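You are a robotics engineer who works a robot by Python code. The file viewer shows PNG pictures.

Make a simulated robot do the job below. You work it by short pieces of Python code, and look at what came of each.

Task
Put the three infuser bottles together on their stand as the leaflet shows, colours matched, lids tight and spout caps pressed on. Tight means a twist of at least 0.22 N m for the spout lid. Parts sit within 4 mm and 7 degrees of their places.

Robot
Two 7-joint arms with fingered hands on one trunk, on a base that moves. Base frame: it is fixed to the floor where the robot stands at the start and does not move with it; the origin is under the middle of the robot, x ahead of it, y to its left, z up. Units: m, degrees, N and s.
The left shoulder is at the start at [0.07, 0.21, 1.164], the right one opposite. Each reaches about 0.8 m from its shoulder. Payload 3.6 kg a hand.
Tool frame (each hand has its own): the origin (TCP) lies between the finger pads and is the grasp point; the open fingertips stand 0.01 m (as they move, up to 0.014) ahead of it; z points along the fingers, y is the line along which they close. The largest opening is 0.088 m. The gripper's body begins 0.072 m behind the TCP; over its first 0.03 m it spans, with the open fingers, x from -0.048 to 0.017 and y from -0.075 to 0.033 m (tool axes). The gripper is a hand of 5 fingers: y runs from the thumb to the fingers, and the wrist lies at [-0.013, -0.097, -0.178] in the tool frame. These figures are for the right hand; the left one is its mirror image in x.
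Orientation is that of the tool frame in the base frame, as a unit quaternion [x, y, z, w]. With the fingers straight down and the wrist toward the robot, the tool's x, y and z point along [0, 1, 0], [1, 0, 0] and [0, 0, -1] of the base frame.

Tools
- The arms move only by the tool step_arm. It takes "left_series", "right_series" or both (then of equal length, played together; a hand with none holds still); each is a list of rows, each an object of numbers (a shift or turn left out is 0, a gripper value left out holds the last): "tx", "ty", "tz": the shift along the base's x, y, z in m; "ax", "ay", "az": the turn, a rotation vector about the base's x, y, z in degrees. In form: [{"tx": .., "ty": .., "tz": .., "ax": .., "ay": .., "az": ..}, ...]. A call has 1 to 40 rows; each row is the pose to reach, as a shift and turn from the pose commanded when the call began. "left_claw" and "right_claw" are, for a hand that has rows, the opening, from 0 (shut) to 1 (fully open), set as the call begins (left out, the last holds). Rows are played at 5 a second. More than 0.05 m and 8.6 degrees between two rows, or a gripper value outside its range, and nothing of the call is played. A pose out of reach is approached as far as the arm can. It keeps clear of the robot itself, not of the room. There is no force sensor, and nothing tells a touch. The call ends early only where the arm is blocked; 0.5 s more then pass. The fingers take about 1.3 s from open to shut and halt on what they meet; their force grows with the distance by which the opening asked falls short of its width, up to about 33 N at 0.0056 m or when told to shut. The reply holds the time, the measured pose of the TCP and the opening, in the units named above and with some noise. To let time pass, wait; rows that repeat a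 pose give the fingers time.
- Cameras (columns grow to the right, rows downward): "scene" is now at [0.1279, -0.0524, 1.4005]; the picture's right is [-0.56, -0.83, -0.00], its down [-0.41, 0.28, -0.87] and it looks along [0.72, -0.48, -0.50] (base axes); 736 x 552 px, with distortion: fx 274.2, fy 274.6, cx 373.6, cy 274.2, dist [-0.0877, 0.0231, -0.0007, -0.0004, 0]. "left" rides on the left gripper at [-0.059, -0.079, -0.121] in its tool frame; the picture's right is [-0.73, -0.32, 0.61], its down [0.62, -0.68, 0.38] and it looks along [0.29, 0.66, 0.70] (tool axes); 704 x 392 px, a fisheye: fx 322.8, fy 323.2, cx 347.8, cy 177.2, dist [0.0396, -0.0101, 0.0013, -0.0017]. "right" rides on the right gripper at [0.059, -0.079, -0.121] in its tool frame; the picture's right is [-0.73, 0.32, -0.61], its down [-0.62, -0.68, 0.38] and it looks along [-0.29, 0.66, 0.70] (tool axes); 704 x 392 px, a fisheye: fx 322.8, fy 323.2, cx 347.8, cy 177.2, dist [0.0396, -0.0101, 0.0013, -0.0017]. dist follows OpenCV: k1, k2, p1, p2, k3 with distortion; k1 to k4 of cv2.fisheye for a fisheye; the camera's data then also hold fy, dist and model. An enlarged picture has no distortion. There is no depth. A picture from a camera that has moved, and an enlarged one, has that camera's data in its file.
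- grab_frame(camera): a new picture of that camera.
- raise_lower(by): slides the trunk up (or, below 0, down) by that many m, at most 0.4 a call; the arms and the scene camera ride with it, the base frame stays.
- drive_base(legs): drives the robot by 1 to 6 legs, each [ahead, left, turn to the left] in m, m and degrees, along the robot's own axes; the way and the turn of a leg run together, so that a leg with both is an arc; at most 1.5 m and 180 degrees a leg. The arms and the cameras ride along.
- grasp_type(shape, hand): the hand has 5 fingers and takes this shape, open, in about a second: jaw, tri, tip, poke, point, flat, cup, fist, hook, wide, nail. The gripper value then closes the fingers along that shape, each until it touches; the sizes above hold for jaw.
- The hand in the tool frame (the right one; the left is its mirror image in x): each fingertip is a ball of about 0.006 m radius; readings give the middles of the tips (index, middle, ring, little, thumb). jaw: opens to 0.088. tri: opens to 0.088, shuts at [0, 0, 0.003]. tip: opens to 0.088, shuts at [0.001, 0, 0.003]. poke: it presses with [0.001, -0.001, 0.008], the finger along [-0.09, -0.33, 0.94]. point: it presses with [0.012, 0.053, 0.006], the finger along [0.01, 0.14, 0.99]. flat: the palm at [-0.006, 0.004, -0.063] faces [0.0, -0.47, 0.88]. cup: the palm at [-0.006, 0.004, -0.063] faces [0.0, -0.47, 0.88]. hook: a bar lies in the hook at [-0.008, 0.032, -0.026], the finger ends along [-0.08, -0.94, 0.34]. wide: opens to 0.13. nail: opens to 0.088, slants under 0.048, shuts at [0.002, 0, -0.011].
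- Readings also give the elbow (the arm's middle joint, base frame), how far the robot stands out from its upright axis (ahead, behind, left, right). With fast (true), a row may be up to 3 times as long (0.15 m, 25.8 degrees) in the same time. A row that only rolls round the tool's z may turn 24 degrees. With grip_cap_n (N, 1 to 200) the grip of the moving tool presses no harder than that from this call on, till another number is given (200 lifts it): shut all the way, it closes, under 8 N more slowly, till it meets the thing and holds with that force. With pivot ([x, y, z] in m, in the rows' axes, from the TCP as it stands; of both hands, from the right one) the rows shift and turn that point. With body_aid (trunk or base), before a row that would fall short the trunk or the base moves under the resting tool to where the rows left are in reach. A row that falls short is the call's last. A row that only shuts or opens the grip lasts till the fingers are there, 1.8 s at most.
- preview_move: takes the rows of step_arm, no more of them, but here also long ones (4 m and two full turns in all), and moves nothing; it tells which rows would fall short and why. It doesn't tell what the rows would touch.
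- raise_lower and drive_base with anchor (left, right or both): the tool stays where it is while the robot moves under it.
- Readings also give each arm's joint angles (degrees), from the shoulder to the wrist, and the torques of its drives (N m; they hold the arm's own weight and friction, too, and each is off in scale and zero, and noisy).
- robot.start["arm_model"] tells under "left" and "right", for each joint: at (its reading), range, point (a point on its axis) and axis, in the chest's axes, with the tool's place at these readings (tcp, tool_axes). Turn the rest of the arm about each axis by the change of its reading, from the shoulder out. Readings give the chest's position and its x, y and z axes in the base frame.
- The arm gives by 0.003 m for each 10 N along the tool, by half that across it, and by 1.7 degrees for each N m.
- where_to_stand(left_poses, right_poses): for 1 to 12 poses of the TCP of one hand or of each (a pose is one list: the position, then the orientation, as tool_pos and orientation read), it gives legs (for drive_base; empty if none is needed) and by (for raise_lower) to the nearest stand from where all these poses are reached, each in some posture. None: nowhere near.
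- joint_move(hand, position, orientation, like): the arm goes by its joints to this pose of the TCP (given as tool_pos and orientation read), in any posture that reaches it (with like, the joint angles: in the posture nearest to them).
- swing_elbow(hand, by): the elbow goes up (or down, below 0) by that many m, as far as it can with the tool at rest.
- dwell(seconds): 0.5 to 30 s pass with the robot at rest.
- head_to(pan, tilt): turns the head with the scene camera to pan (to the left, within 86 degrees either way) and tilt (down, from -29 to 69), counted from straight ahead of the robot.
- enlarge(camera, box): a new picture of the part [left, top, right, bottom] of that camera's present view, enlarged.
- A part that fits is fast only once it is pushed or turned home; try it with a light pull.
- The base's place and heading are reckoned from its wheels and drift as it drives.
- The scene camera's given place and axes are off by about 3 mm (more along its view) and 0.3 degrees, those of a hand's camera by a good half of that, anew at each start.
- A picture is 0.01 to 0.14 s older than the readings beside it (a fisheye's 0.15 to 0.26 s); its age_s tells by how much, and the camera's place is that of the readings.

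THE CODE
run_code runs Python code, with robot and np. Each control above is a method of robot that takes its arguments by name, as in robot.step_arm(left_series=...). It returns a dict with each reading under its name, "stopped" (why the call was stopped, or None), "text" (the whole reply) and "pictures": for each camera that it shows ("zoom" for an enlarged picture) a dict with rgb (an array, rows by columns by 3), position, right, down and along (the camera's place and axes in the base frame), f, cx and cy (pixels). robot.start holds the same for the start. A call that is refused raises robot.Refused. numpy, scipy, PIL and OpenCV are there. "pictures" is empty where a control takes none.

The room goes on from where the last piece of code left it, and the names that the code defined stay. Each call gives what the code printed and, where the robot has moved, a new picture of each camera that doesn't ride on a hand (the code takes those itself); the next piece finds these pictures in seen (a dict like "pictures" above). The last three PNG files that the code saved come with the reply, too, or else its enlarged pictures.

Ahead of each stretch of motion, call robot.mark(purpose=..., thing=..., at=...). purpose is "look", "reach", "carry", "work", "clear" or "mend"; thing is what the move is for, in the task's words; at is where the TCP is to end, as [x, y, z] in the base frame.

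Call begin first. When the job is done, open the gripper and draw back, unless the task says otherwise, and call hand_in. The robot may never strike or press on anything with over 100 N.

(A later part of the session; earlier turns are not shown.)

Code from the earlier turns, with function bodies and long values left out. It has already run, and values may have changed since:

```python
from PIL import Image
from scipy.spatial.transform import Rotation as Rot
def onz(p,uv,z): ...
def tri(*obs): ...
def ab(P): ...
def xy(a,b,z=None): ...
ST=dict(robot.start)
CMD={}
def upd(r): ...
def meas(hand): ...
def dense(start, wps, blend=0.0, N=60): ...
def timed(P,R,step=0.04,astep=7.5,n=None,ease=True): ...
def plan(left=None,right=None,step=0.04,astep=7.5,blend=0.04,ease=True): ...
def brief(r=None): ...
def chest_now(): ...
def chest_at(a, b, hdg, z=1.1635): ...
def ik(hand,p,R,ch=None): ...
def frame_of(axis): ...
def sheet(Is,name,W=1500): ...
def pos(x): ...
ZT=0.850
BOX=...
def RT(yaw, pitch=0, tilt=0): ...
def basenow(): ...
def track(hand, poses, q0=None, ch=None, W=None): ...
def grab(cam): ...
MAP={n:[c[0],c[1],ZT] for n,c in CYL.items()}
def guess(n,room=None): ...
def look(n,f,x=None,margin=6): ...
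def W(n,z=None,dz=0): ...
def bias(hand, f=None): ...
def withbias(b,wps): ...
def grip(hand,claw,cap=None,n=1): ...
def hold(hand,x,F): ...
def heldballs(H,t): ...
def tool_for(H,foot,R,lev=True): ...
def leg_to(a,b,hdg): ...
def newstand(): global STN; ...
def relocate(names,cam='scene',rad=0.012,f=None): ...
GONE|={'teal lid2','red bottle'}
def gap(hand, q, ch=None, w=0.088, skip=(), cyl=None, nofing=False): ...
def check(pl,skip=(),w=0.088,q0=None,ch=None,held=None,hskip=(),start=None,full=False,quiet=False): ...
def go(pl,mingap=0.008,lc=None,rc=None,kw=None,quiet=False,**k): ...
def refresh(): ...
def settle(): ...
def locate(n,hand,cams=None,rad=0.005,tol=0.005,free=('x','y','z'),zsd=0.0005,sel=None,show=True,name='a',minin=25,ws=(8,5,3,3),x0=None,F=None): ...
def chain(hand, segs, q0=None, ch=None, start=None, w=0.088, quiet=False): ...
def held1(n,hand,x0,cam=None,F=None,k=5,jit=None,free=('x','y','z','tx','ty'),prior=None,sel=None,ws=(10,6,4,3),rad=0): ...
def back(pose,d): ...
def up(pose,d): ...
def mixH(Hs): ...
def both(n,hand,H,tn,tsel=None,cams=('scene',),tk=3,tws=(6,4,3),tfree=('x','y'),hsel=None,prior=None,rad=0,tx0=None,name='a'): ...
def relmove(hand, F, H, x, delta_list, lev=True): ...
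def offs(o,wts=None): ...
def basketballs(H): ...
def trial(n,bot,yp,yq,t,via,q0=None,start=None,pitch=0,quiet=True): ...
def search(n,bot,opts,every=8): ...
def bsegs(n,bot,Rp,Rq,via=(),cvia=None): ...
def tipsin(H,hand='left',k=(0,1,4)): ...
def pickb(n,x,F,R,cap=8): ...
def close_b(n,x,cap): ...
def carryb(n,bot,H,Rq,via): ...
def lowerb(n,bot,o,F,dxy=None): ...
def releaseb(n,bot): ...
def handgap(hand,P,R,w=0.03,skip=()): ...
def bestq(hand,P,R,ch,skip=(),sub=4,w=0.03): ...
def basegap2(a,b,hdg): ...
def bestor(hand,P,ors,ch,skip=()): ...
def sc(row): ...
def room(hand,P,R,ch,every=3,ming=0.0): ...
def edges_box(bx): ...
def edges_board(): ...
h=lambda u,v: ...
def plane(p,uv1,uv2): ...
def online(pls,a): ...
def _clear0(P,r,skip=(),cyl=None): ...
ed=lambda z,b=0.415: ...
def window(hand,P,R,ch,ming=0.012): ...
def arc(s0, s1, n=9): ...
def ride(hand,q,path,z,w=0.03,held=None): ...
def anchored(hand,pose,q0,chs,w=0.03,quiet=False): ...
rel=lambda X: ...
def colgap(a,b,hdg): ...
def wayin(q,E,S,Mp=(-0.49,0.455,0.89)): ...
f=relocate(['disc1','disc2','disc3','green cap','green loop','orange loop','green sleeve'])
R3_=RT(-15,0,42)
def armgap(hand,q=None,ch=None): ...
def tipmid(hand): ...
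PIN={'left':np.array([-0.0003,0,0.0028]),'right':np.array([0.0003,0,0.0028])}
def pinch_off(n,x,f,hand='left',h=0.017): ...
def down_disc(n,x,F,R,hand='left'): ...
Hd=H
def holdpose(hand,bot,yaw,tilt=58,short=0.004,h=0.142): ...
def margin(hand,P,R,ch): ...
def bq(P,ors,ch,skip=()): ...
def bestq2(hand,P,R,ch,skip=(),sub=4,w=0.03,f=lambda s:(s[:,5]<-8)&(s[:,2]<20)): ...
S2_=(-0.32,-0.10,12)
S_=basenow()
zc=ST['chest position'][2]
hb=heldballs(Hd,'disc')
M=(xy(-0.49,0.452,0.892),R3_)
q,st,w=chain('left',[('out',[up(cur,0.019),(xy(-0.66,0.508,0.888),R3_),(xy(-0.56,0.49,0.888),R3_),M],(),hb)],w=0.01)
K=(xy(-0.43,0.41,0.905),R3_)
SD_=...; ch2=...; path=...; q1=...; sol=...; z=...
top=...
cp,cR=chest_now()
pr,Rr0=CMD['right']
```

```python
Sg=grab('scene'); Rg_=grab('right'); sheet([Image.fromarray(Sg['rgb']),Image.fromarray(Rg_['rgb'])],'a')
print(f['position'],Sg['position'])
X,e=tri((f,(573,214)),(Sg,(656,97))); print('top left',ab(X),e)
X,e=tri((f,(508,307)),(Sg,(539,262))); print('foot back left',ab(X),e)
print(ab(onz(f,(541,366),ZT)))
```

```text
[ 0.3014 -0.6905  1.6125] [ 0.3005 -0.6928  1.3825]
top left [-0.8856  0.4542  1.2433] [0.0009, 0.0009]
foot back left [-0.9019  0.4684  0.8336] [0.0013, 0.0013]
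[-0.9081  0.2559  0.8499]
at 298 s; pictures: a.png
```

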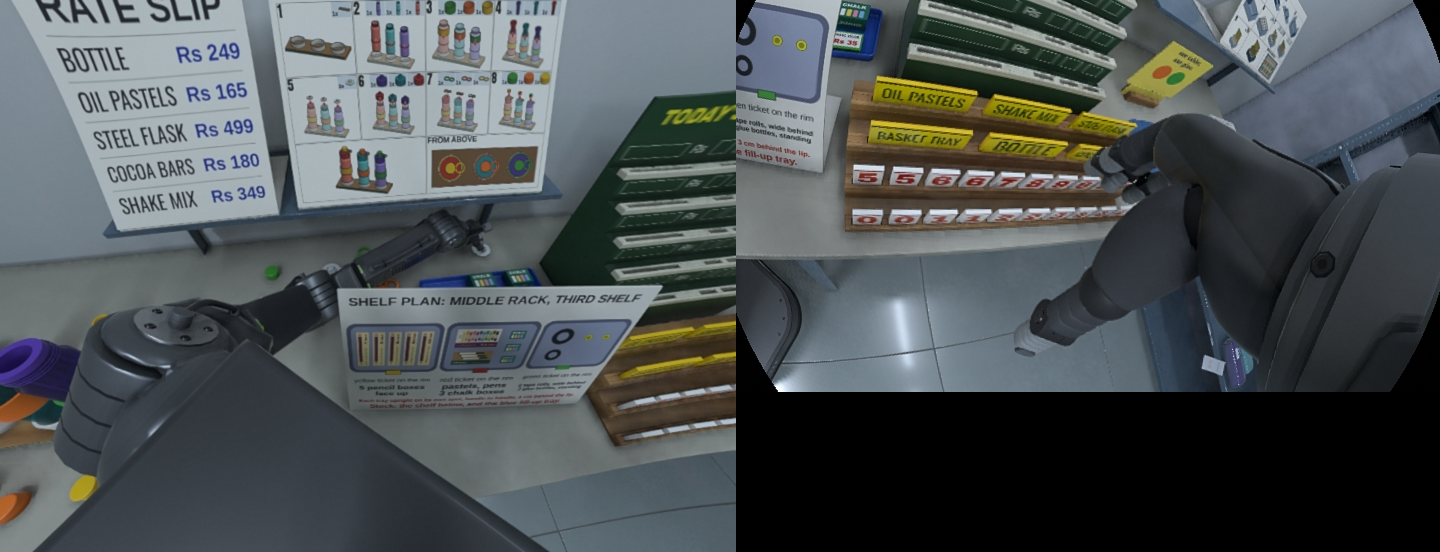

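```python
BOX['rack']=(-1.4,-0.875,0.25,0.63,0.85,1.0); BOX['rack2']=(-1.4,-0.875,0.31,0.63,0.85,1.12); BOX['rack3']=(-1.4,-0.875,0.37,0.63,0.85,1.25)
print('right',ride('right',np.array(ST['right_joint angles']),path,1.29,0.088))
robot.mark(purpose='carry',thing='strainer disc',at=[float(v) for v in W('purple basket',dz=0.1187+0.013)])
cur=CMD['left']; b=bias('left')
pl=plan(left=[up(cur,0.018)]+withbias(b,[(xy(-0.66,0.508,0.888),R3_),(xy(-0.56,0.49,0.888),R3_),(xy(-0.495,0.454,0.891),R3_)]),step=0.03,blend=0.012)
go(pl,mingap=0.005,w=0.01,held={'left':hb},hskip=('table',))
print(armgap('left'),ab(np.array(ST['left_elbow'])))
x2,H,F2,I=held1('disc3','left',Hd); tipsin(H,k=(0,4))
sheet([Image.fromarray(F2['left']['rgb']),I],'a')
```

```text
right (0.0742340324115622, 'rack3', 'finger', 23)
left rows 11 gap 17 mm table/thumb row 0 | margin 18 j4 row 10 | miss 0.0001 | end q [-2, 54, -15, 126, 29, -49, 84] elbow [-0.07  0.31  0.99] | held gap 17 orange loop eye row 9
t 301.0 stopped=None
 left p [ 0.4465 -1.0741  0.8921] err(mm) [1.7 1.2 2. ] aerr [-0.1  0.2  0.3] w 0.0056 q [-2, 55, -15, 126, 29, -48, 85] elb [ 0.72 -0.71  0.99]
 right p [-0.191  -0.903   1.1698] err(mm) [ 0.2 -1.4  1.8] aerr [0. 0. 0.] w 0.0875 q [49, 115, -27, 119, 106, -66, 17] elb [-0.22 -0.52  1.27]
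NOTE ["left joints allow a turn about the tool's z of: [40.0, -110.0]"]
(29, 'shelf', np.str_('fore')) [-0.0653  0.3115  0.9946]
[46, 46, 46, 45, 45] 58 0.33
  left disc3 room [-0.4949  0.4556  0.872 ] lean [-0.02 -1.06] in tool [11.6 -0.8 14.6] [-0.675  0.019 -0.738] sd {'x': 0.05, 'y': 0.1, 'z': 0.15, 'tx': 3.05, 'ty': 2.85} 
tips: height [16.8 16.2] radius [10.4  9.5]
at 301 s; pictures: scene, a.png
```

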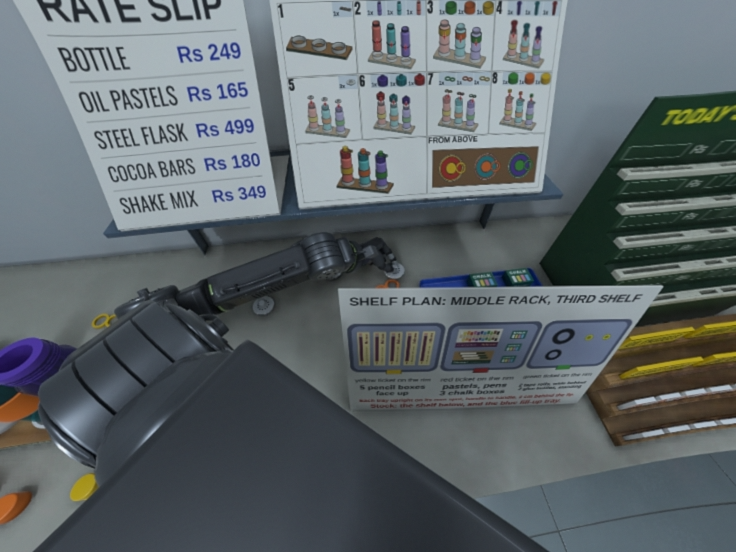

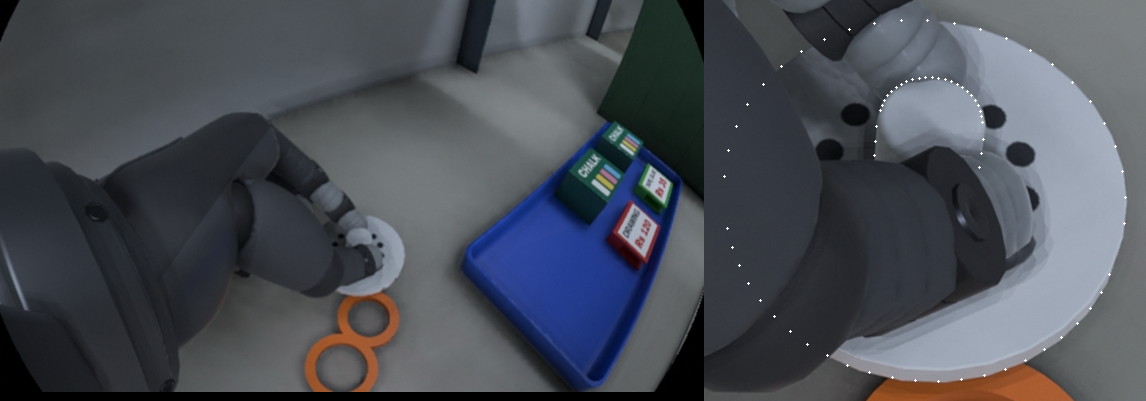

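```python
Hd=H; hb=heldballs(Hd,'disc')
r=upd(robot.raise_lower(by=0.113,anchor='left')); print(r['stopped'],ST['chest position']); assert not r['stopped']
S_=basenow(); SD_=(-0.39,-0.12,5); path=arc(S_,SD_,25); zc=ST['chest position'][2]
qq=np.array(ST['left_joint angles']); G=[]
for s in path:
    (qq,e),=track('left',[meas('left')],qq,chest_at(*s,zc)); G.append(gap('left',qq,chest_at(*s,zc),0.01)[0])
print(np.round(np.array(G)*1000),np.round(qq),e); assert min(G)>0.018 and e<0.001
assert ride('right',np.array(ST['right_joint angles']),path,zc,0.088)[0]>0.04
r=upd(robot.drive_base(legs=[leg_to(*SD_)],anchor='left')); print(r['stopped'],basenow())
settle(); newstand()
f=relocate(['disc1','disc2','green cap','green loop','ringP','ringT','yellow cap','orange cap','yellow loop'])
brief(); print(gap('left',ST['left_joint angles'],None,0.01),ab(meas('left')[0]),ab(np.array(ST['left_elbow'])))
Image.fromarray(grab('left')['rgb']).save('a.png')
```

```text
None [0.2718, -0.5765, 1.2861]
[25. 25. 25. 25. 25. 25. 25. 25. 25. 25. 25. 25. 25. 25. 25. 25. 25. 25. 25. 25. 25. 25. 25. 25. 25.] [ 47.  -1. -63.  50.  70. -30.  21.] 3.024517292678341e-05
None (np.float64(-0.3892), np.float64(-0.117), np.float64(4.53))
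disc1 BAD
disc2 BAD
green loop BAD
yellow cap BAD
{'green cap': [0.0, -0.1], 'ringP': [-0.8, -0.1], 'ringT': [0.1, 0.1], 'orange cap': [0.3, 0.1], 'yellow loop': [0.3, 0.0]} (np.float64(-0.3902), np.float64(-0.1181), np.float64(5.35))
t 310.8 stopped=None
 left p [ 0.4393 -1.0776  0.8902] err(mm) [0. 0. 0.] aerr [0. 0. 0.] w 0.0055 q [46, 0, -62, 52, 68, -31, 21] elb [ 0.54 -0.66  1.09]
 right p [ 0.1072 -1.1013  1.2812] err(mm) [0. 0. 0.] aerr [0. 0. 0.] w 0.0875 q [49, 115, -28, 120, 106, -66, 17] elb [-0.18 -0.85  1.39]
(0.024376954380080154, 'shelf', np.str_('wrist')) [-0.495   0.4564  0.8902] [-0.1788  0.1612  1.088 ]
at 311 s; pictures: scene, a.png
```

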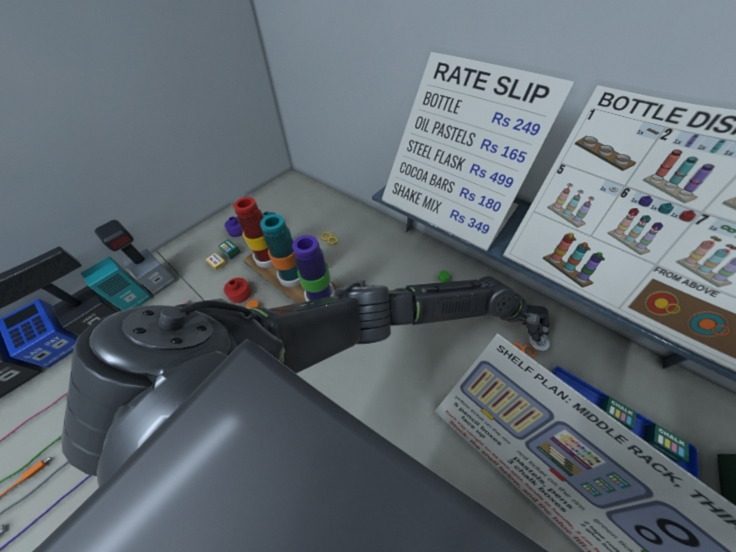

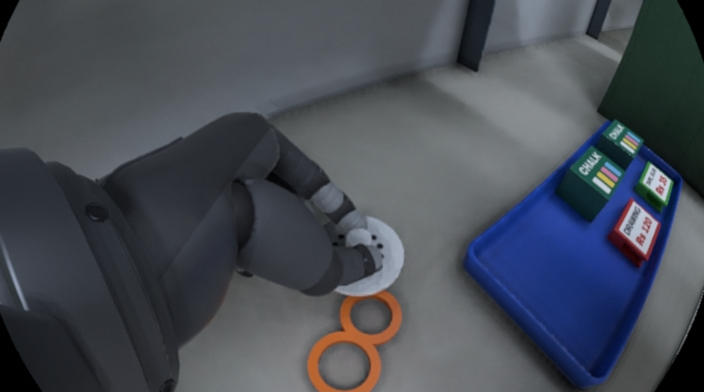

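```python
def discballs(H):
    B=[]; x_,y_,z_=frame_of(H['ax']) if abs(H['ax'][0])<0.9 else (np.array([0,1.,0]),np.cross(H['ax'],[0,1.,0]),H['ax'])
    for z,r in((0.002,0.017),(0.0073,0.024)):
        for a in np.arange(0,360,30): B.append([*(H['c']+z_*z+(r-0.002)*(np.cos(np.radians(a))*x_+np.sin(np.radians(a))*y_)),0.002])
    return np.array(B)
hb=discballs(Hd)
top=tool_for(Hd,W('purple basket',dz=0.1187+0.009),RT(22,0,42))
v=[(xy(-0.41,0.40,0.91),RT(-15,0,42)),(xy(-0.31,0.345,1.0),RT(-12,0,42)),(xy(-0.25,0.325,1.115),RT(-8,0,42)),(xy(-0.1,0.28,1.14),RT(8,0,42)),up(top,0.022),top]
pl=plan(left=v,blend=0.025); print(min(armgap('left',t_[0]) for t_ in track('left',pl['left'])))
go(pl,mingap=0.007,w=0.01,held={'left':hb},hskip=('table',))
settle()
o,F=both('disc3','left',Hd,'purple basket',tfree=('x','y','z'))
```

```text
(25, 'purple basket', np.str_('fore'))
left rows 19 gap 19 mm purple basket/thumb row 18 | margin 13 j4 row 13 | miss 0.0001 | end q [60, 115, -83, 123, 136, -17, 1] elbow [ 0.1  -0.18  1.34] | held gap 9 purple basket row 18
t 315.2 stopped=None
 left p [ 0.7523 -0.5946  1.1037] err(mm) [ 1.7 -0.   1.9] aerr [ 0.1  0.  -0.3] w 0.0023 q [60, 115, -83, 123, 136, -18, 1] elb [ 0.58 -0.21  1.34]
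 right p [ 0.1064 -1.0998  1.281 ] err(mm) [-0.8  1.5 -0.2] aerr [0. 0. 0.] w 0.0875 q [49, 115, -27, 119, 106, -67, 17] elb [-0.18 -0.85  1.39]
NOTE ["left joints allow a turn about the tool's z of: [80.0, -150.0]"]
[46, 46, 46, 45, 45] 57 0.38
  left disc3 room [0.0324 0.2237 1.0823] lean [-0.67 -0.65] in tool [12.7 -1.  14.7] [-0.685  0.015 -0.729] sd {'x': 0.05, 'y': 0.1, 'z': 0.15, 'tx': 3.33, 'ty': 2.69} 
[18, 18, 18] 34 0.78
    purple basket [0.0294 0.2239 0.9554] sd {'x': 0.09, 'y': 0.1, 'z': 0.27} part minus target (a,b,z mm) [  3.   -0.2 126.9]
[60, 59, 59, 58, 58] 67 0.22
  scene disc3 room [0.0317 0.2231 1.0829] lean [ 0.25 -0.63] in tool [12.  -1.8 14.5] [-0.678  0.028 -0.735] sd {'x': 0.67, 'y': 0.07, 'z': 0.59, 'tx': 3.5, 'ty': 4.39} 
[64, 64, 64] 79 0.27
    purple basket [0.0292 0.2235 0.9556] sd {'x': 0.31, 'y': 0.04, 'z': 0.32} part minus target (a,b,z mm) [  2.6  -0.4 127.3]
at 316 s; pictures: scene, a.png
```

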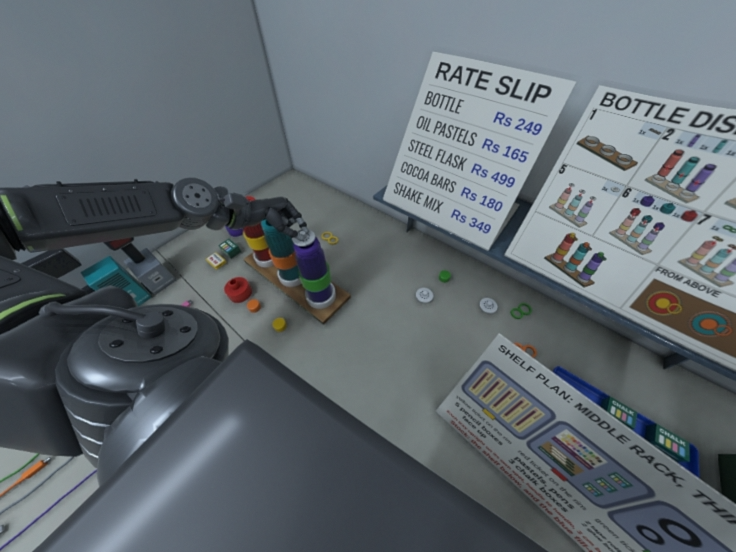

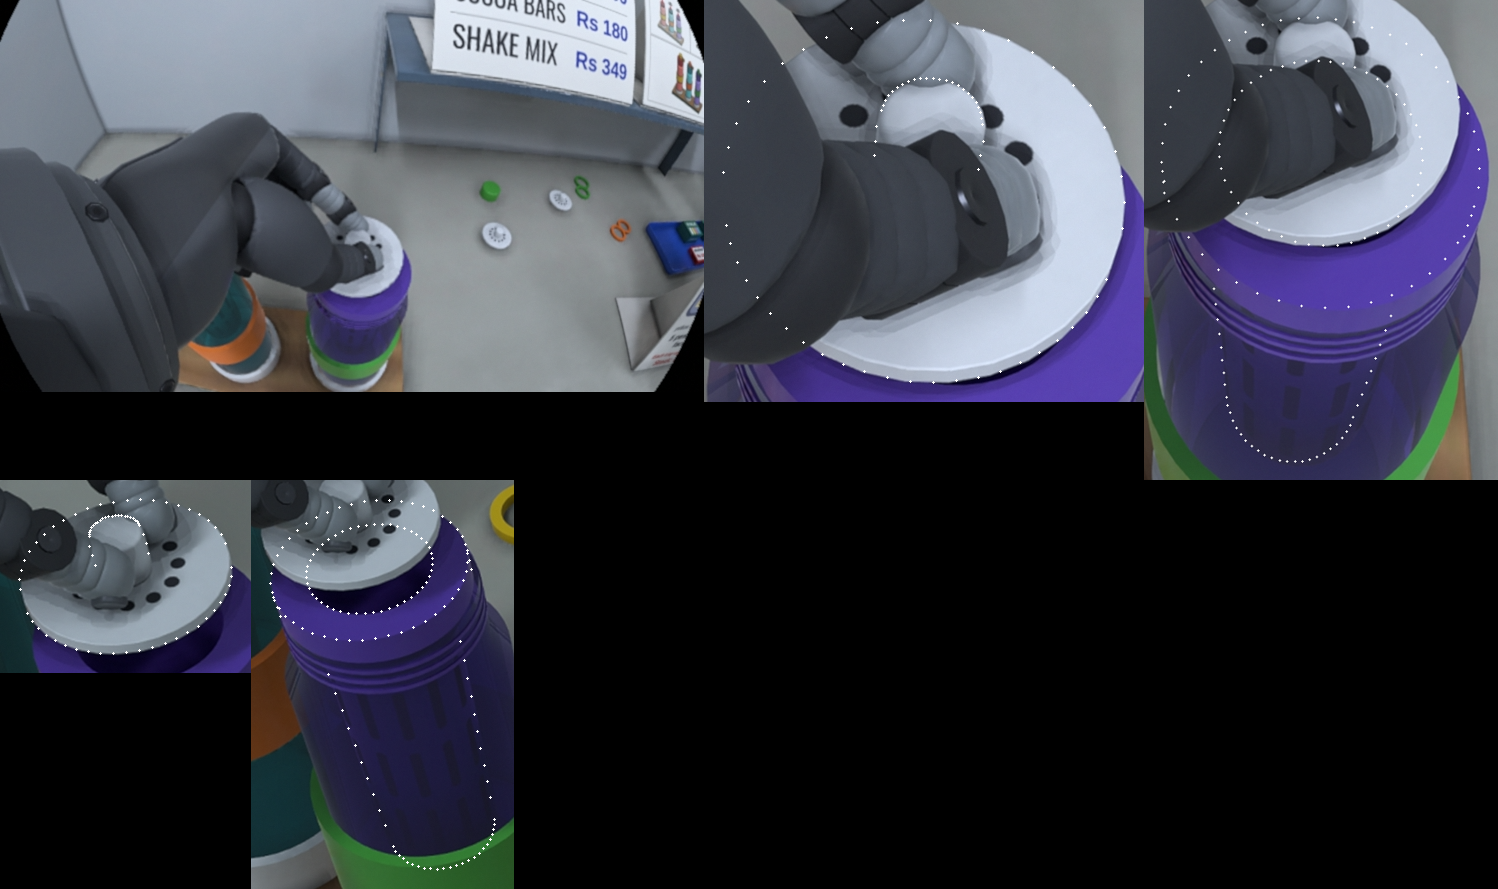

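```python
def lowerd(n,bk,o,F,hand='left'):
    H=mixH([v[1] for v in o.values()]); d=offs(o); print('shift',d*1000)
    MAP[bk][:2]=list(np.mean([ab(pos(v[2]))[:2] for v in o.values()],0)); refresh()
    wps,b=relmove(hand,F,H,None,[[d[0],d[1],-0.003],[d[0],d[1],d[2]+0.1187-0.0058+0.0007]])
    pl=plan(**{hand:wps},step=0.005,blend=0.001)
    go(pl,mingap=-0.001,w=0.01,skip=(bk,))
    settle()
    return both(n,hand,H,bk,tfree=('x','y','z'))
o,F=lowerd('disc3','purple basket',o,F)
```

```text
shift [  -2.1459   -1.7658 -127.0863]
left rows 5 gap 14 mm purple bottle neck/thumb row 4 | margin 20 j4 row 0 | miss 0.0000 | end q [61, 113, -87, 123, 136, -15, -1] elbow [ 0.11 -0.18  1.34]
t 317.8 stopped=None
 left p [ 0.7484 -0.5956  1.0888] err(mm) [-0.2  0.5  0.5] aerr [ 0.  -0.1  0.2] w 0.0037 q [62, 114, -87, 123, 137, -15, -1] elb [ 0.59 -0.21  1.34]
 right p [ 0.1062 -1.0997  1.2811] err(mm) [-1.   1.6 -0.1] aerr [0. 0. 0.] w 0.0875 q [49, 115, -27, 119, 106, -67, 17] elb [-0.18 -0.85  1.39]
NOTE ["left joints allow a turn about the tool's z of: [80.0, -150.0]"]
[44, 44, 44, 44, 31] 56 0.28
  left disc3 room [0.0289 0.2254 1.0706] lean [-0.9  -1.88] in tool [13.3 -1.1 14.1] [-0.709  0.028 -0.705] sd {'x': 0.05, 'y': 0.1, 'z': 0.14, 'tx': 2.66, 'ty': 2.51} 
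[26, 25, 24] 49 0.87
    purple basket [0.0292 0.2251 0.9559] sd {'x': 0.04, 'y': 0.1, 'z': 0.3} part minus target (a,b,z mm) [ -0.4   0.3 114.7]
[58, 58, 57, 57, 57] 67 0.26
  scene disc3 room [0.0278 0.2254 1.0699] lean [-0.66 -1.44] in tool [13.  -1.5 15.3] [-0.703  0.027 -0.711] sd {'x': 0.65, 'y': 0.07, 'z': 0.6, 'tx': 4.08, 'ty': 5.02} 
[42, 14, 13] 50 0.2
    purple basket [0.0287 0.2252 0.9556] sd {'x': 0.32, 'y': 0.04, 'z': 0.32} part minus target (a,b,z mm) [ -0.9   0.2 114.3]
at 318 s; pictures: scene, a.png
```

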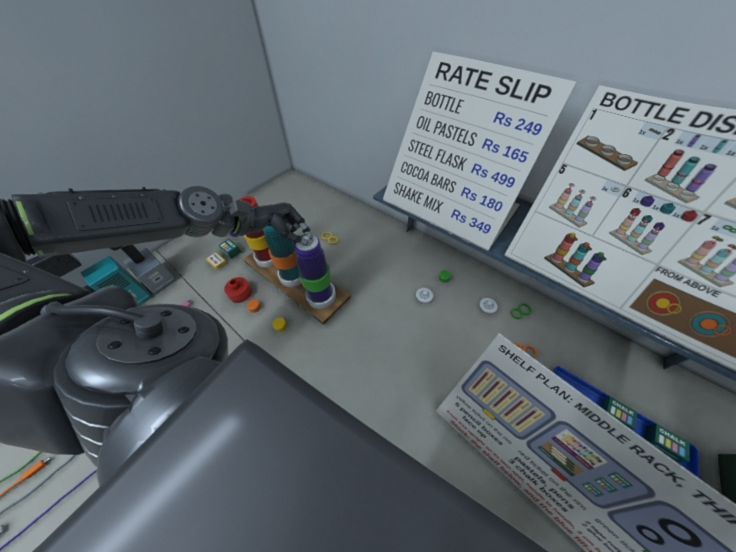

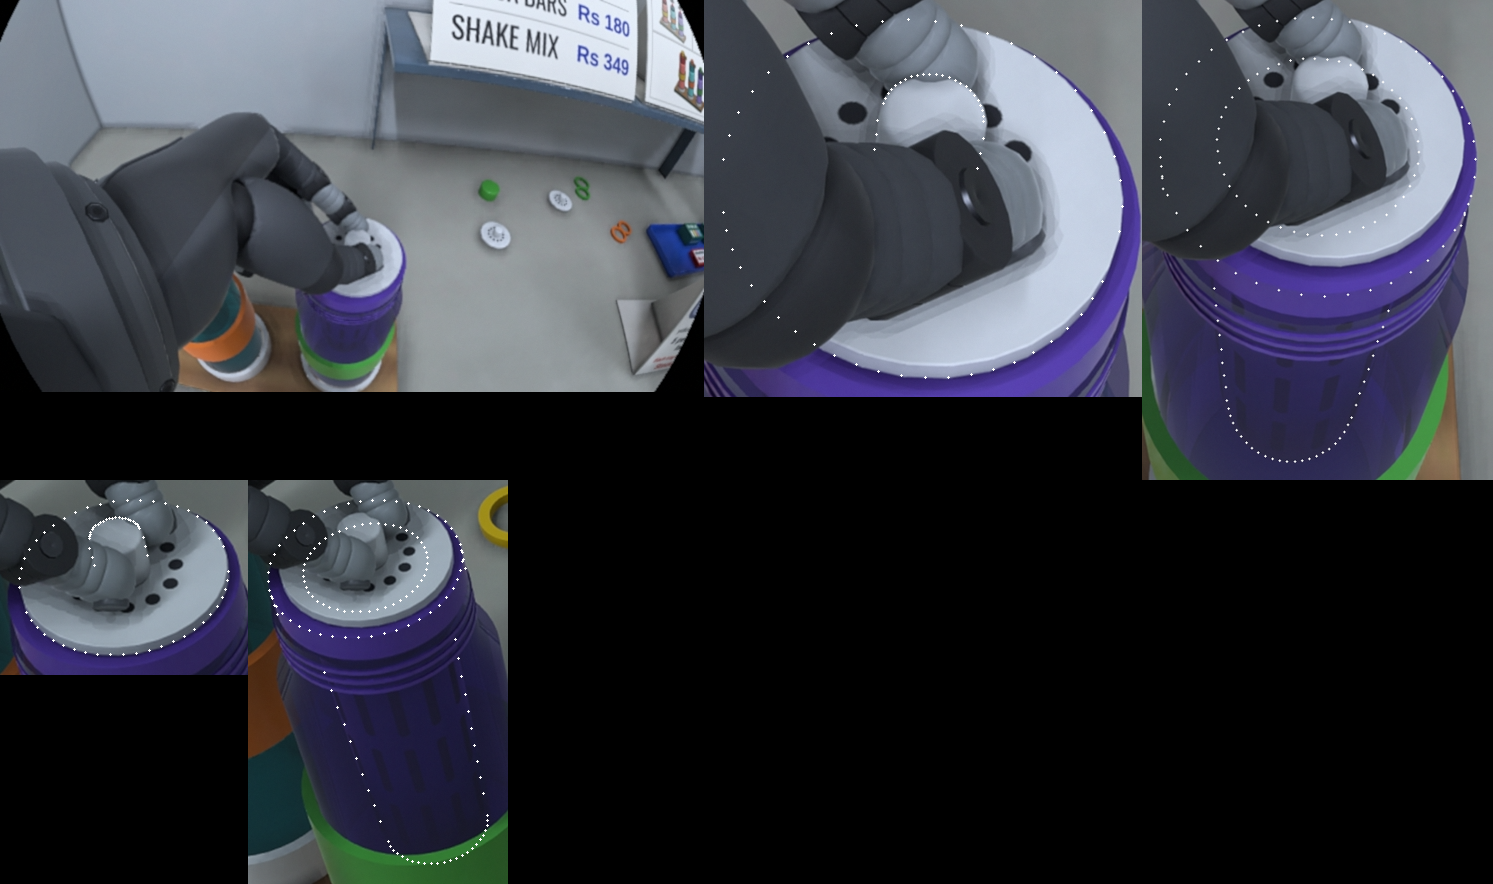

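```python
def released(n,bk,hand='left'):
    end=CMD[hand]
    robot.mark(purpose='clear',thing='strainer disc',at=[float(v) for v in end[0]+[0,0,0.03]])
    grip(hand,0.36)
    MAP[n]=[*MAP[bk][:2],MAP[bk][2]+0.1187-0.0058]; GONE.discard(n); refresh()
    H=dict(c=None); F={c:grab(c) for c in(hand,'scene')}; H=hold(hand,guess(n),F)
    both(n,hand,H,bk,tfree=('x','y','z')); return end
end=released('disc3','purple basket')
def disc_chain(n,bk,Rp,Rq,vin,vout,q0=None,start=None,ch=None):
    G=(W(n,dz=0.017)-Rp.apply(PIN['left']),Rp); Hs=dict(c=Rp.inv().apply(W(n)-G[0]),ax=Rp.inv().apply([0,0,1.])); top=tool_for(Hs,W(bk,dz=0.1187+0.009),Rq)
    segs=[('reach',vin+[up(G,0.018)],(),None),('down',[G],(n,),None),('carry',[up(G,0.018)]+vout+[up(top,0.022),top],(n,),discballs(Hs))]
    q=q0; st=start or CMD['left']
    for sg in segs:
        ps=timed(*dense(st,sg[1],0.02),0.04); ag=min(armgap('left',t_[0],ch) for t_ in track('left',ps,q['left'] if q else None,ch))
        q,st,w=chain('left',[sg],q0=q,start=st,ch=ch,w=0.034); print('       arm',ag)
    return q,st
R2=RT(10,0,36)
disc_chain('disc2','teal basket',R2,RT(32,0,36),[up(end,0.028),(xy(-0.1,0.28,1.13),RT(12,0,38)),(xy(-0.24,0.33,1.08),R2),(xy(-0.31,0.38,0.94),R2),(xy(-0.335,0.45,0.895),R2)],[(xy(-0.335,0.45,0.895),R2),(xy(-0.31,0.38,0.94),R2),(xy(-0.24,0.33,1.10),R2),(xy(-0.05,0.29,1.15),RT(15,0,36))])
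```

```text
t 319.9 width 0.0285 tips [[0.0004, 0.0213, 0.0037], [0.0069, -0.0025, -0.0396], [0.0214, -0.0059, -0.0474], [0.0309, -0.0069, -0.0528], [0.0004, -0.0228, 0.0038]] torq [1.58, 5.52, 6.32, -0.19, 0.17, 0.43, -0.01] None
[45, 14, 12, 10, 9] 51 0.25
  left disc3 room [0.029  0.2253 1.0695] lean [ 0.04 -0.09] in tool [14.2 -1.2 14.9] [-0.684  0.024 -0.729] sd {'x': 0.08, 'y': 0.17, 'z': 0.23, 'tx': 2.51, 'ty': 2.46} 
[26, 19, 17] 49 0.98
    purple basket [0.0295 0.2251 0.9554] sd {'x': 0.05, 'y': 0.1, 'z': 0.2} part minus target (a,b,z mm) [ -0.5   0.1 114.1]
[72, 72, 72, 72, 72] 73 0.16
  scene disc3 room [0.0275 0.2249 1.0694] lean [ 0.5 -0.1] in tool [13.3 -2.1 15.8] [-0.681  0.031 -0.732] sd {'x': 0.64, 'y': 0.06, 'z': 0.59, 'tx': 2.9, 'ty': 3.83} 
[35, 34, 28] 49 0.27
    purple basket [0.029  0.2253 0.9556] sd {'x': 0.33, 'y': 0.05, 'z': 0.33} part minus target (a,b,z mm) [ -1.5  -0.4 113.8]
  reach    left rows 17 gap -15 mm shelf/palm row 16 | margin 0 j5 row 8 | miss 0.1855 | end q [-66, 147, 29, 109, 164, 18, 4] elbow [0.   0.17 1.37]
       arm (78, 'shelf', np.str_('fore'))
  down     left rows 1 gap -13 mm shelf/palm row 0 | margin 0 j1 row 0 | miss 0.1984 | end q [-66, 147, 28, 109, 164, 18, 4] elbow [0.   0.17 1.37]
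       arm (80, 'shelf', np.str_('fore'))
  carry    left rows 20 gap -11 mm shelf/palm row 0 | margin 0 j1 row 0 | miss 0.1895 | end q [40, 116, -70, 108, 155, -19, -13] elbow [ 0.11 -0.16  1.38] | held gap 9 teal basket row 19
       arm (81, 'shelf', np.str_('fore'))
at 320 s; pictures: scene, a.png
```

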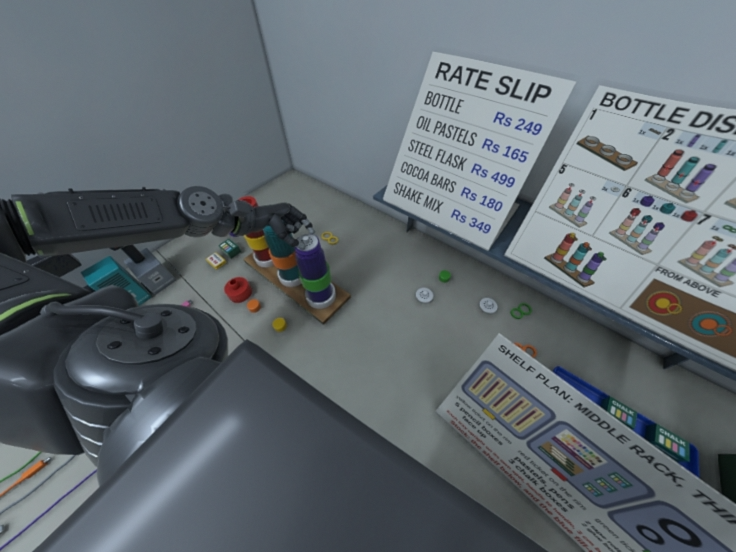

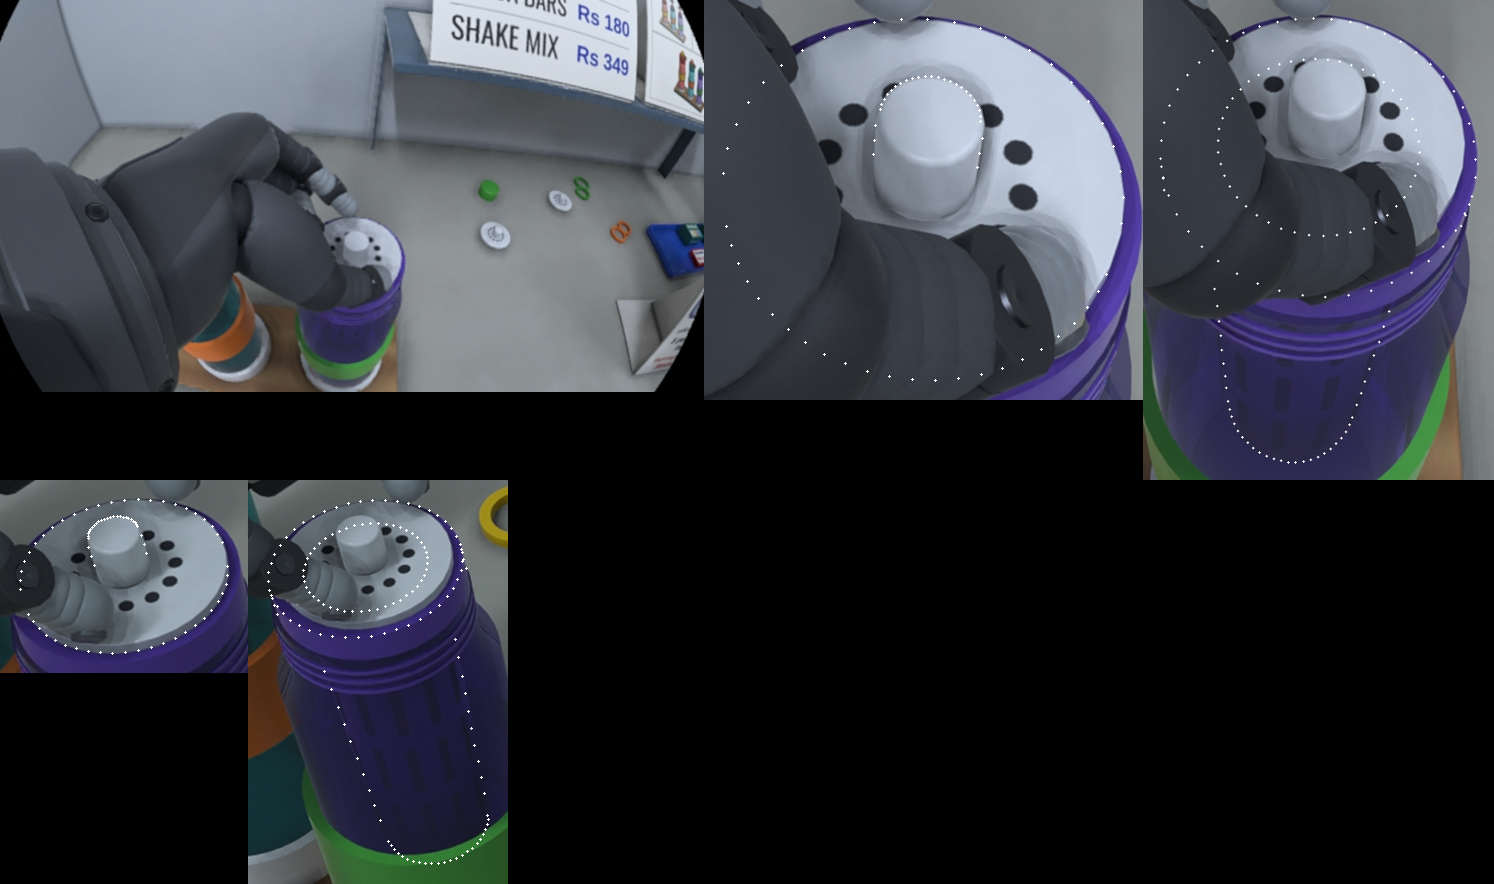

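```python
for y in(-12,0):
    R2=RT(y,0,36); print('yaw',y)
    disc_chain('disc2','teal basket',R2,RT(32,0,36),[up(end,0.028),(xy(-0.1,0.28,1.135),RT(5,0,36)),(xy(-0.25,0.325,1.10),RT(-10,0,36)),(xy(-0.31,0.35,0.99),R2),(xy(-0.335,0.40,0.92),R2),(xy(-0.345,0.46,0.892),R2)],[(xy(-0.345,0.46,0.892),R2),(xy(-0.335,0.40,0.92),R2),(xy(-0.31,0.35,1.0),R2),(xy(-0.25,0.325,1.115),RT(-8,0,36)),(xy(-0.05,0.28,1.15),RT(10,0,36))])
```

```text
yaw -12
  reach    left rows 18 gap 11 mm disc3 knob/thumb row 0 | margin 13 j4 row 5 | miss 0.0001 | end q [45, 12, -51, 55, 71, -39, 9] elbow [-0.11  0.15  1.08]
       arm (17, 'shelf', np.str_('fore'))
  down     left rows 1 gap 10 mm table/thumb row 0 | margin 34 j2 row 0 | miss 0.0000 | end q [44, 11, -50, 50, 74, -38, 4] elbow [-0.12  0.15  1.08]
       arm (34, 'shelf', np.str_('fore'))
  carry    left rows 21 gap 11 mm shelf/wrist row 1 | margin 14 j4 row 11 | miss 0.0001 | end q [52, 114, -77, 108, 138, -22, 1] elbow [ 0.11 -0.17  1.36] | held gap 9 teal basket row 20
       arm (19, 'shelf', np.str_('fore'))
yaw 0
  reach    left rows 18 gap 11 mm disc3 knob/thumb row 0 | margin 13 j4 row 5 | miss 0.0001 | end q [41, 15, -53, 65, 50, -35, 38] elbow [-0.1   0.14  1.07]
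       arm (22, 'shelf', np.str_('fore'))
  down     left rows 1 gap 10 mm table/thumb row 0 | margin 37 j2 row 0 | miss 0.0000 | end q [41, 14, -54, 61, 52, -33, 35] elbow [-0.11  0.14  1.07]
       arm (39, 'shelf', np.str_('fore'))
  carry    left rows 21 gap 19 mm table/thumb row 0 | margin 14 j4 row 11 | miss 0.0001 | end q [52, 115, -76, 108, 138, -22, 1] elbow [ 0.11 -0.17  1.36] | held gap 9 teal basket row 20
       arm (25, 'shelf', np.str_('fore'))
at 320 s; pictures: none, as the robot has not moved
```

```python
R2=RT(0,0,36); G=(W('disc2',dz=0.017)-R2.apply(PIN['left']),R2)
robot.mark(purpose='reach',thing='strainer disc',at=[float(v) for v in G[0]])
vin=[up(end,0.028),(xy(-0.1,0.28,1.135),RT(5,0,36)),(xy(-0.25,0.325,1.10),RT(-10,0,36)),(xy(-0.31,0.35,0.99),R2),(xy(-0.335,0.40,0.92),R2),(xy(-0.345,0.46,0.892),R2)]
go(plan(left=vin+[up(G,0.018)],blend=0.02),mingap=0.008,w=0.034); print(armgap('left'))
settle()
x,F,ps=locate('disc2','left',cams=('left',),minin=15,rad=0.004); pinch_off('disc2',x,F['left'])
```

```text
left rows 18 gap 11 mm disc3 knob/thumb row 0 | margin 13 j4 row 5 | miss 0.0001 | end q [41, 15, -53, 65, 50, -35, 38] elbow [-0.1   0.14  1.07]
t 324.8 stopped=None
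 left p [ 0.5829 -1.0201  0.8869] err(mm) [ 0.2  2.8 -0.1] aerr [-0.2 -0.1 -0. ] w 0.0285 q [39, 15, -50, 67, 48, -37, 37] elb [ 0.59 -0.59  1.06]
 right p [ 0.1063 -1.1019  1.2804] err(mm) [-0.9 -0.6 -0.8] aerr [0. 0. 0.] w 0.0875 q [49, 115, -27, 119, 106, -67, 17] elb [-0.18 -0.85  1.39]
NOTE ["left joints allow a turn about the tool's z of: [10.0, -90.0]"]
(23, 'shelf', np.str_('fore'))
disc2 at [-0.3488  0.4898  0.8502] off map (mm) [-1.4 -1.   0.3] in tool axes [19.6  2.  32.9] in 37/58 med 0.80 
pinch to target: along y 2.1, across 1.7, up -19.1 mm
at 325 s; pictures: scene, a.png
```

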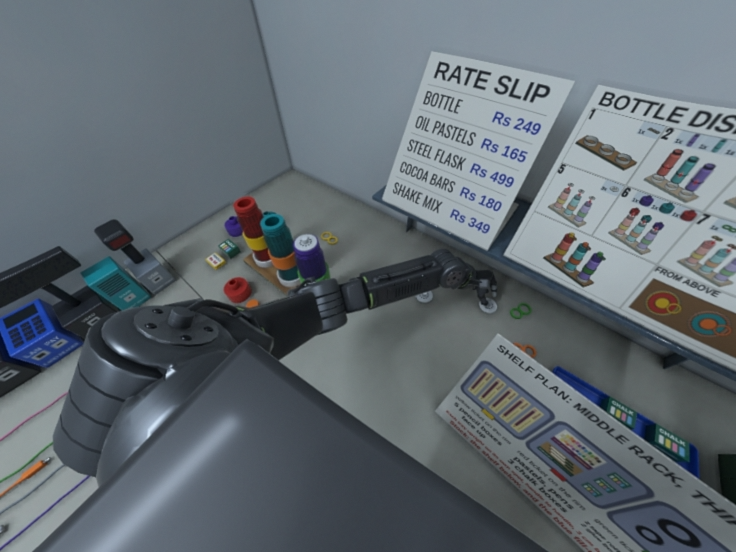

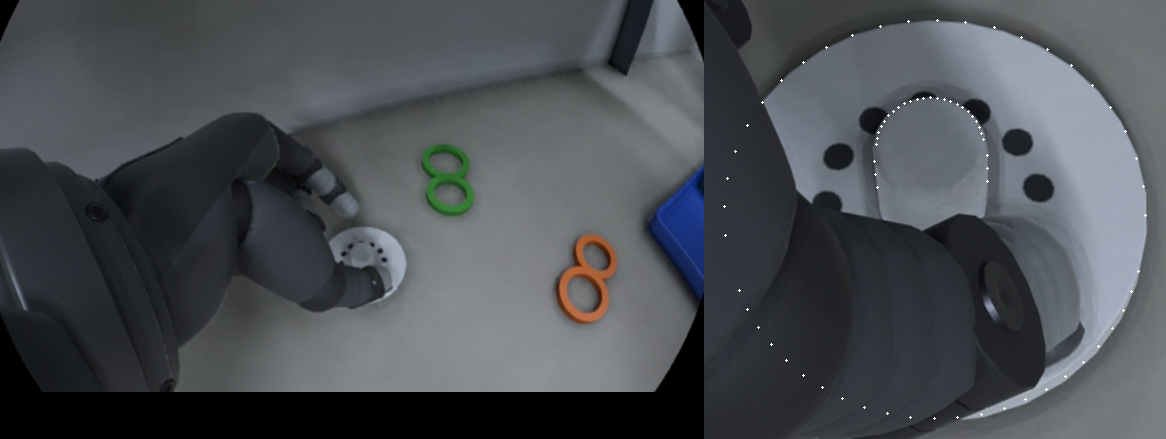

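```python
def pinchd(n,x,F,R):
    x,F,d=down_disc(n,x,F,R); e=R.apply([0,1,0.]); assert abs(d@np.cross(e,[0,0,1.]))<0.0015 and -0.0022<d[2]<0.0012 and abs(d@e)<0.003,'correct first'
    grip('left',0.0,cap=5)
    x2,H,F2,I=held1(n,'left',x); tipsin(H,k=(0,4))
    sheet([Image.fromarray(F2['left']['rgb']),I,Image.fromarray(look(n,grab('scene'),margin=12)['rgb'])],'a'); return H
Hd=pinchd('disc2',x,F,R2)
```

```text
left rows 3 gap 9 mm table/thumb row 2 | margin 36 j2 row 2 | miss 0.0000 | end q [40, 13, -51, 60, 51, -34, 33] elbow [-0.11  0.14  1.07]
t 326.5 stopped=None
 left p [ 0.584  -1.0235  0.87  ] err(mm) [1.5 2.1 2.1] aerr [-0.2 -0.   0.1] w 0.0288 q [39, 13, -50, 62, 51, -34, 33] elb [ 0.58 -0.59  1.06]
 right p [ 0.1061 -1.1017  1.2806] err(mm) [-1.1 -0.4 -0.6] aerr [0. 0. 0.] w 0.0875 q [49, 115, -27, 119, 106, -66, 17] elb [-0.18 -0.85  1.39]
NOTE ["left joints allow a turn about the tool's z of: [10.0, -80.0]"]
disc2 at [-0.3492  0.49    0.8503] off map (mm) [-0.2 -0.4  0. ] in tool axes [ 9.3 -1.5 17.2] in 26/45 med 0.76 
pinch to target: along y -1.5, across 0.8, up -0.3 mm
t 328.4 width 0.0228 tips [[-0.0007, 0.0155, 0.0027], [0.0069, -0.0025, -0.0396], [0.0214, -0.0059, -0.0474], [0.0303, -0.0075, -0.0519], [-0.0009, -0.0157, 0.003]] torq [14.92, -0.69, 3.72, 5.59, 0.09, 0.7, -0.06] None
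[51, 51, 36, 33, 28] 61 0.34
  left disc2 room [-0.3485  0.4879  0.851 ] lean [-0.14 -0.33] in tool [ 9.1 -4.  16. ] [-0.594  0.005 -0.804] sd {'x': 0.03, 'y': 0.09, 'z': 0.12, 'tx': 2.78, 'ty': 2.44} 
tips: height [16.6 16.3] radius [19.4 11.8]
at 329 s; pictures: scene, a.png
```

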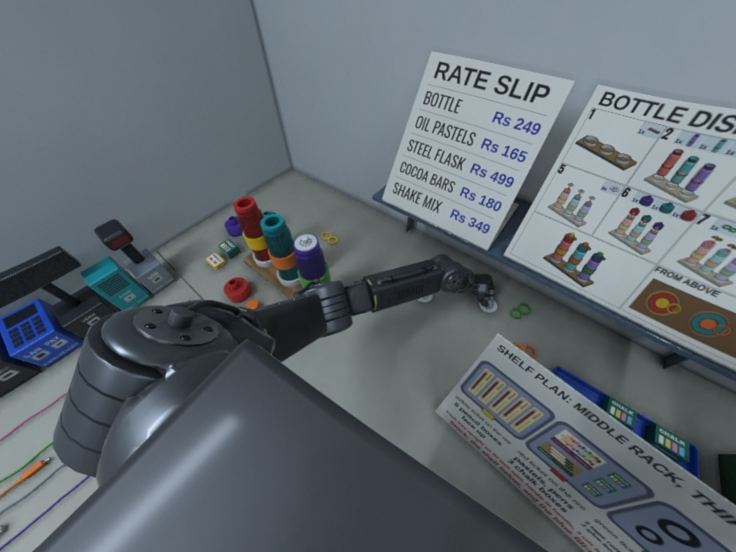

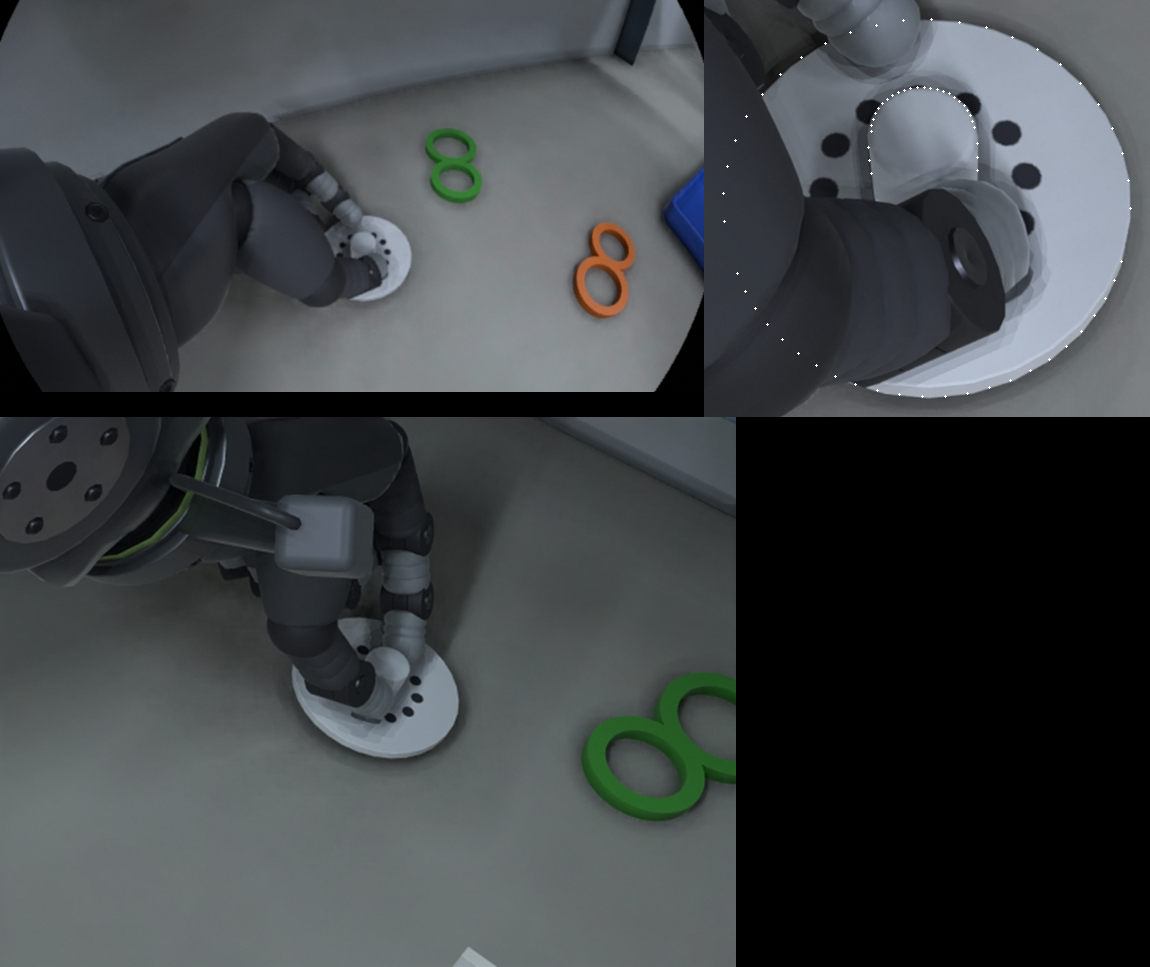

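```python
settle(); print(ST['left_width'],ST['left_fingertips'])
x2,Hd,F2,I=held1('disc2','left',Hd); tipsin(Hd,k=(0,4))
sheet([Image.fromarray(F2['left']['rgb']),I],'a')
```

```text
0.0181 [[-0.0013, 0.0112, 0.002], [0.0066, -0.002, -0.0424], [0.0213, -0.0051, -0.0491], [0.0308, -0.0073, -0.0539], [0.0008, -0.0105, 0.0004]]
[17, 11, 9, 8, 6] 25 0.51
  left disc2 room [-0.3481  0.4871  0.8534] lean [ 5.14 -3.91] in tool [ 8.1 -4.5 13.7] [-0.557  0.108 -0.824] sd {'x': 0.07, 'y': 0.25, 'z': 0.33, 'tx': 4.09, 'ty': 8.89} 
tips: height [16.6 14.4] radius [14.1  7.7]
at 329 s; pictures: scene, a.png
```

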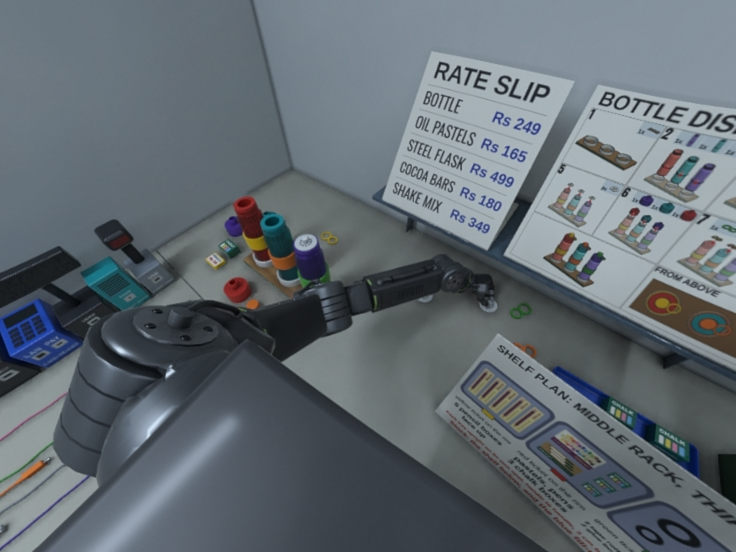

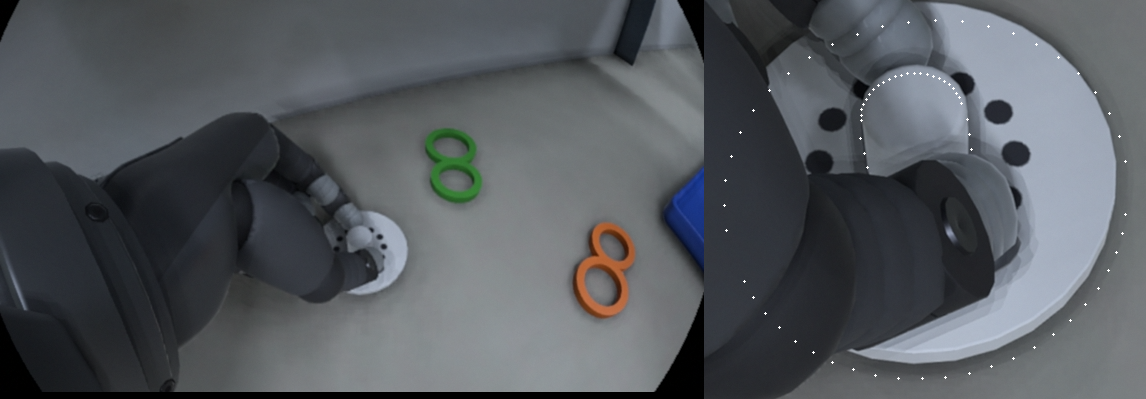

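```python
H0=dict(c=np.array([0.0091,0.0,0.016]),ax=R2.inv().apply([0,0,1.]))
x2,Hd,F2,I=held1('disc2','left',H0,rad=0.003); tipsin(Hd,k=(0,4))
xs,Hs,_,I2=held1('disc2','left',Hd,'scene')
sheet([Image.fromarray(F2['left']['rgb']),I,I2],'a')
```

```text
[53, 53, 53, 52, 51] 60 0.26
  left disc2 room [-0.3482  0.4914  0.8512] lean [-0.12 -0.28] in tool [ 9.3 -0.3 15.6] [-0.594  0.005 -0.805] sd {'x': 0.04, 'y': 0.09, 'z': 0.12, 'tx': 3.06, 'ty': 2.42} 
tips: height [17.3 17.2] radius [11.4 10.5]
[67, 67, 66, 66, 66] 73 0.14
  scene disc2 room [-0.3467  0.4913  0.8513] lean [ 0.44 -0.3 ] in tool [10.4 -0.3 14.6] [-0.587  0.011 -0.809] sd {'x': 0.36, 'y': 0.56, 'z': 0.8, 'tx': 5.11, 'ty': 4.48}
at 329 s; pictures: a.png
```

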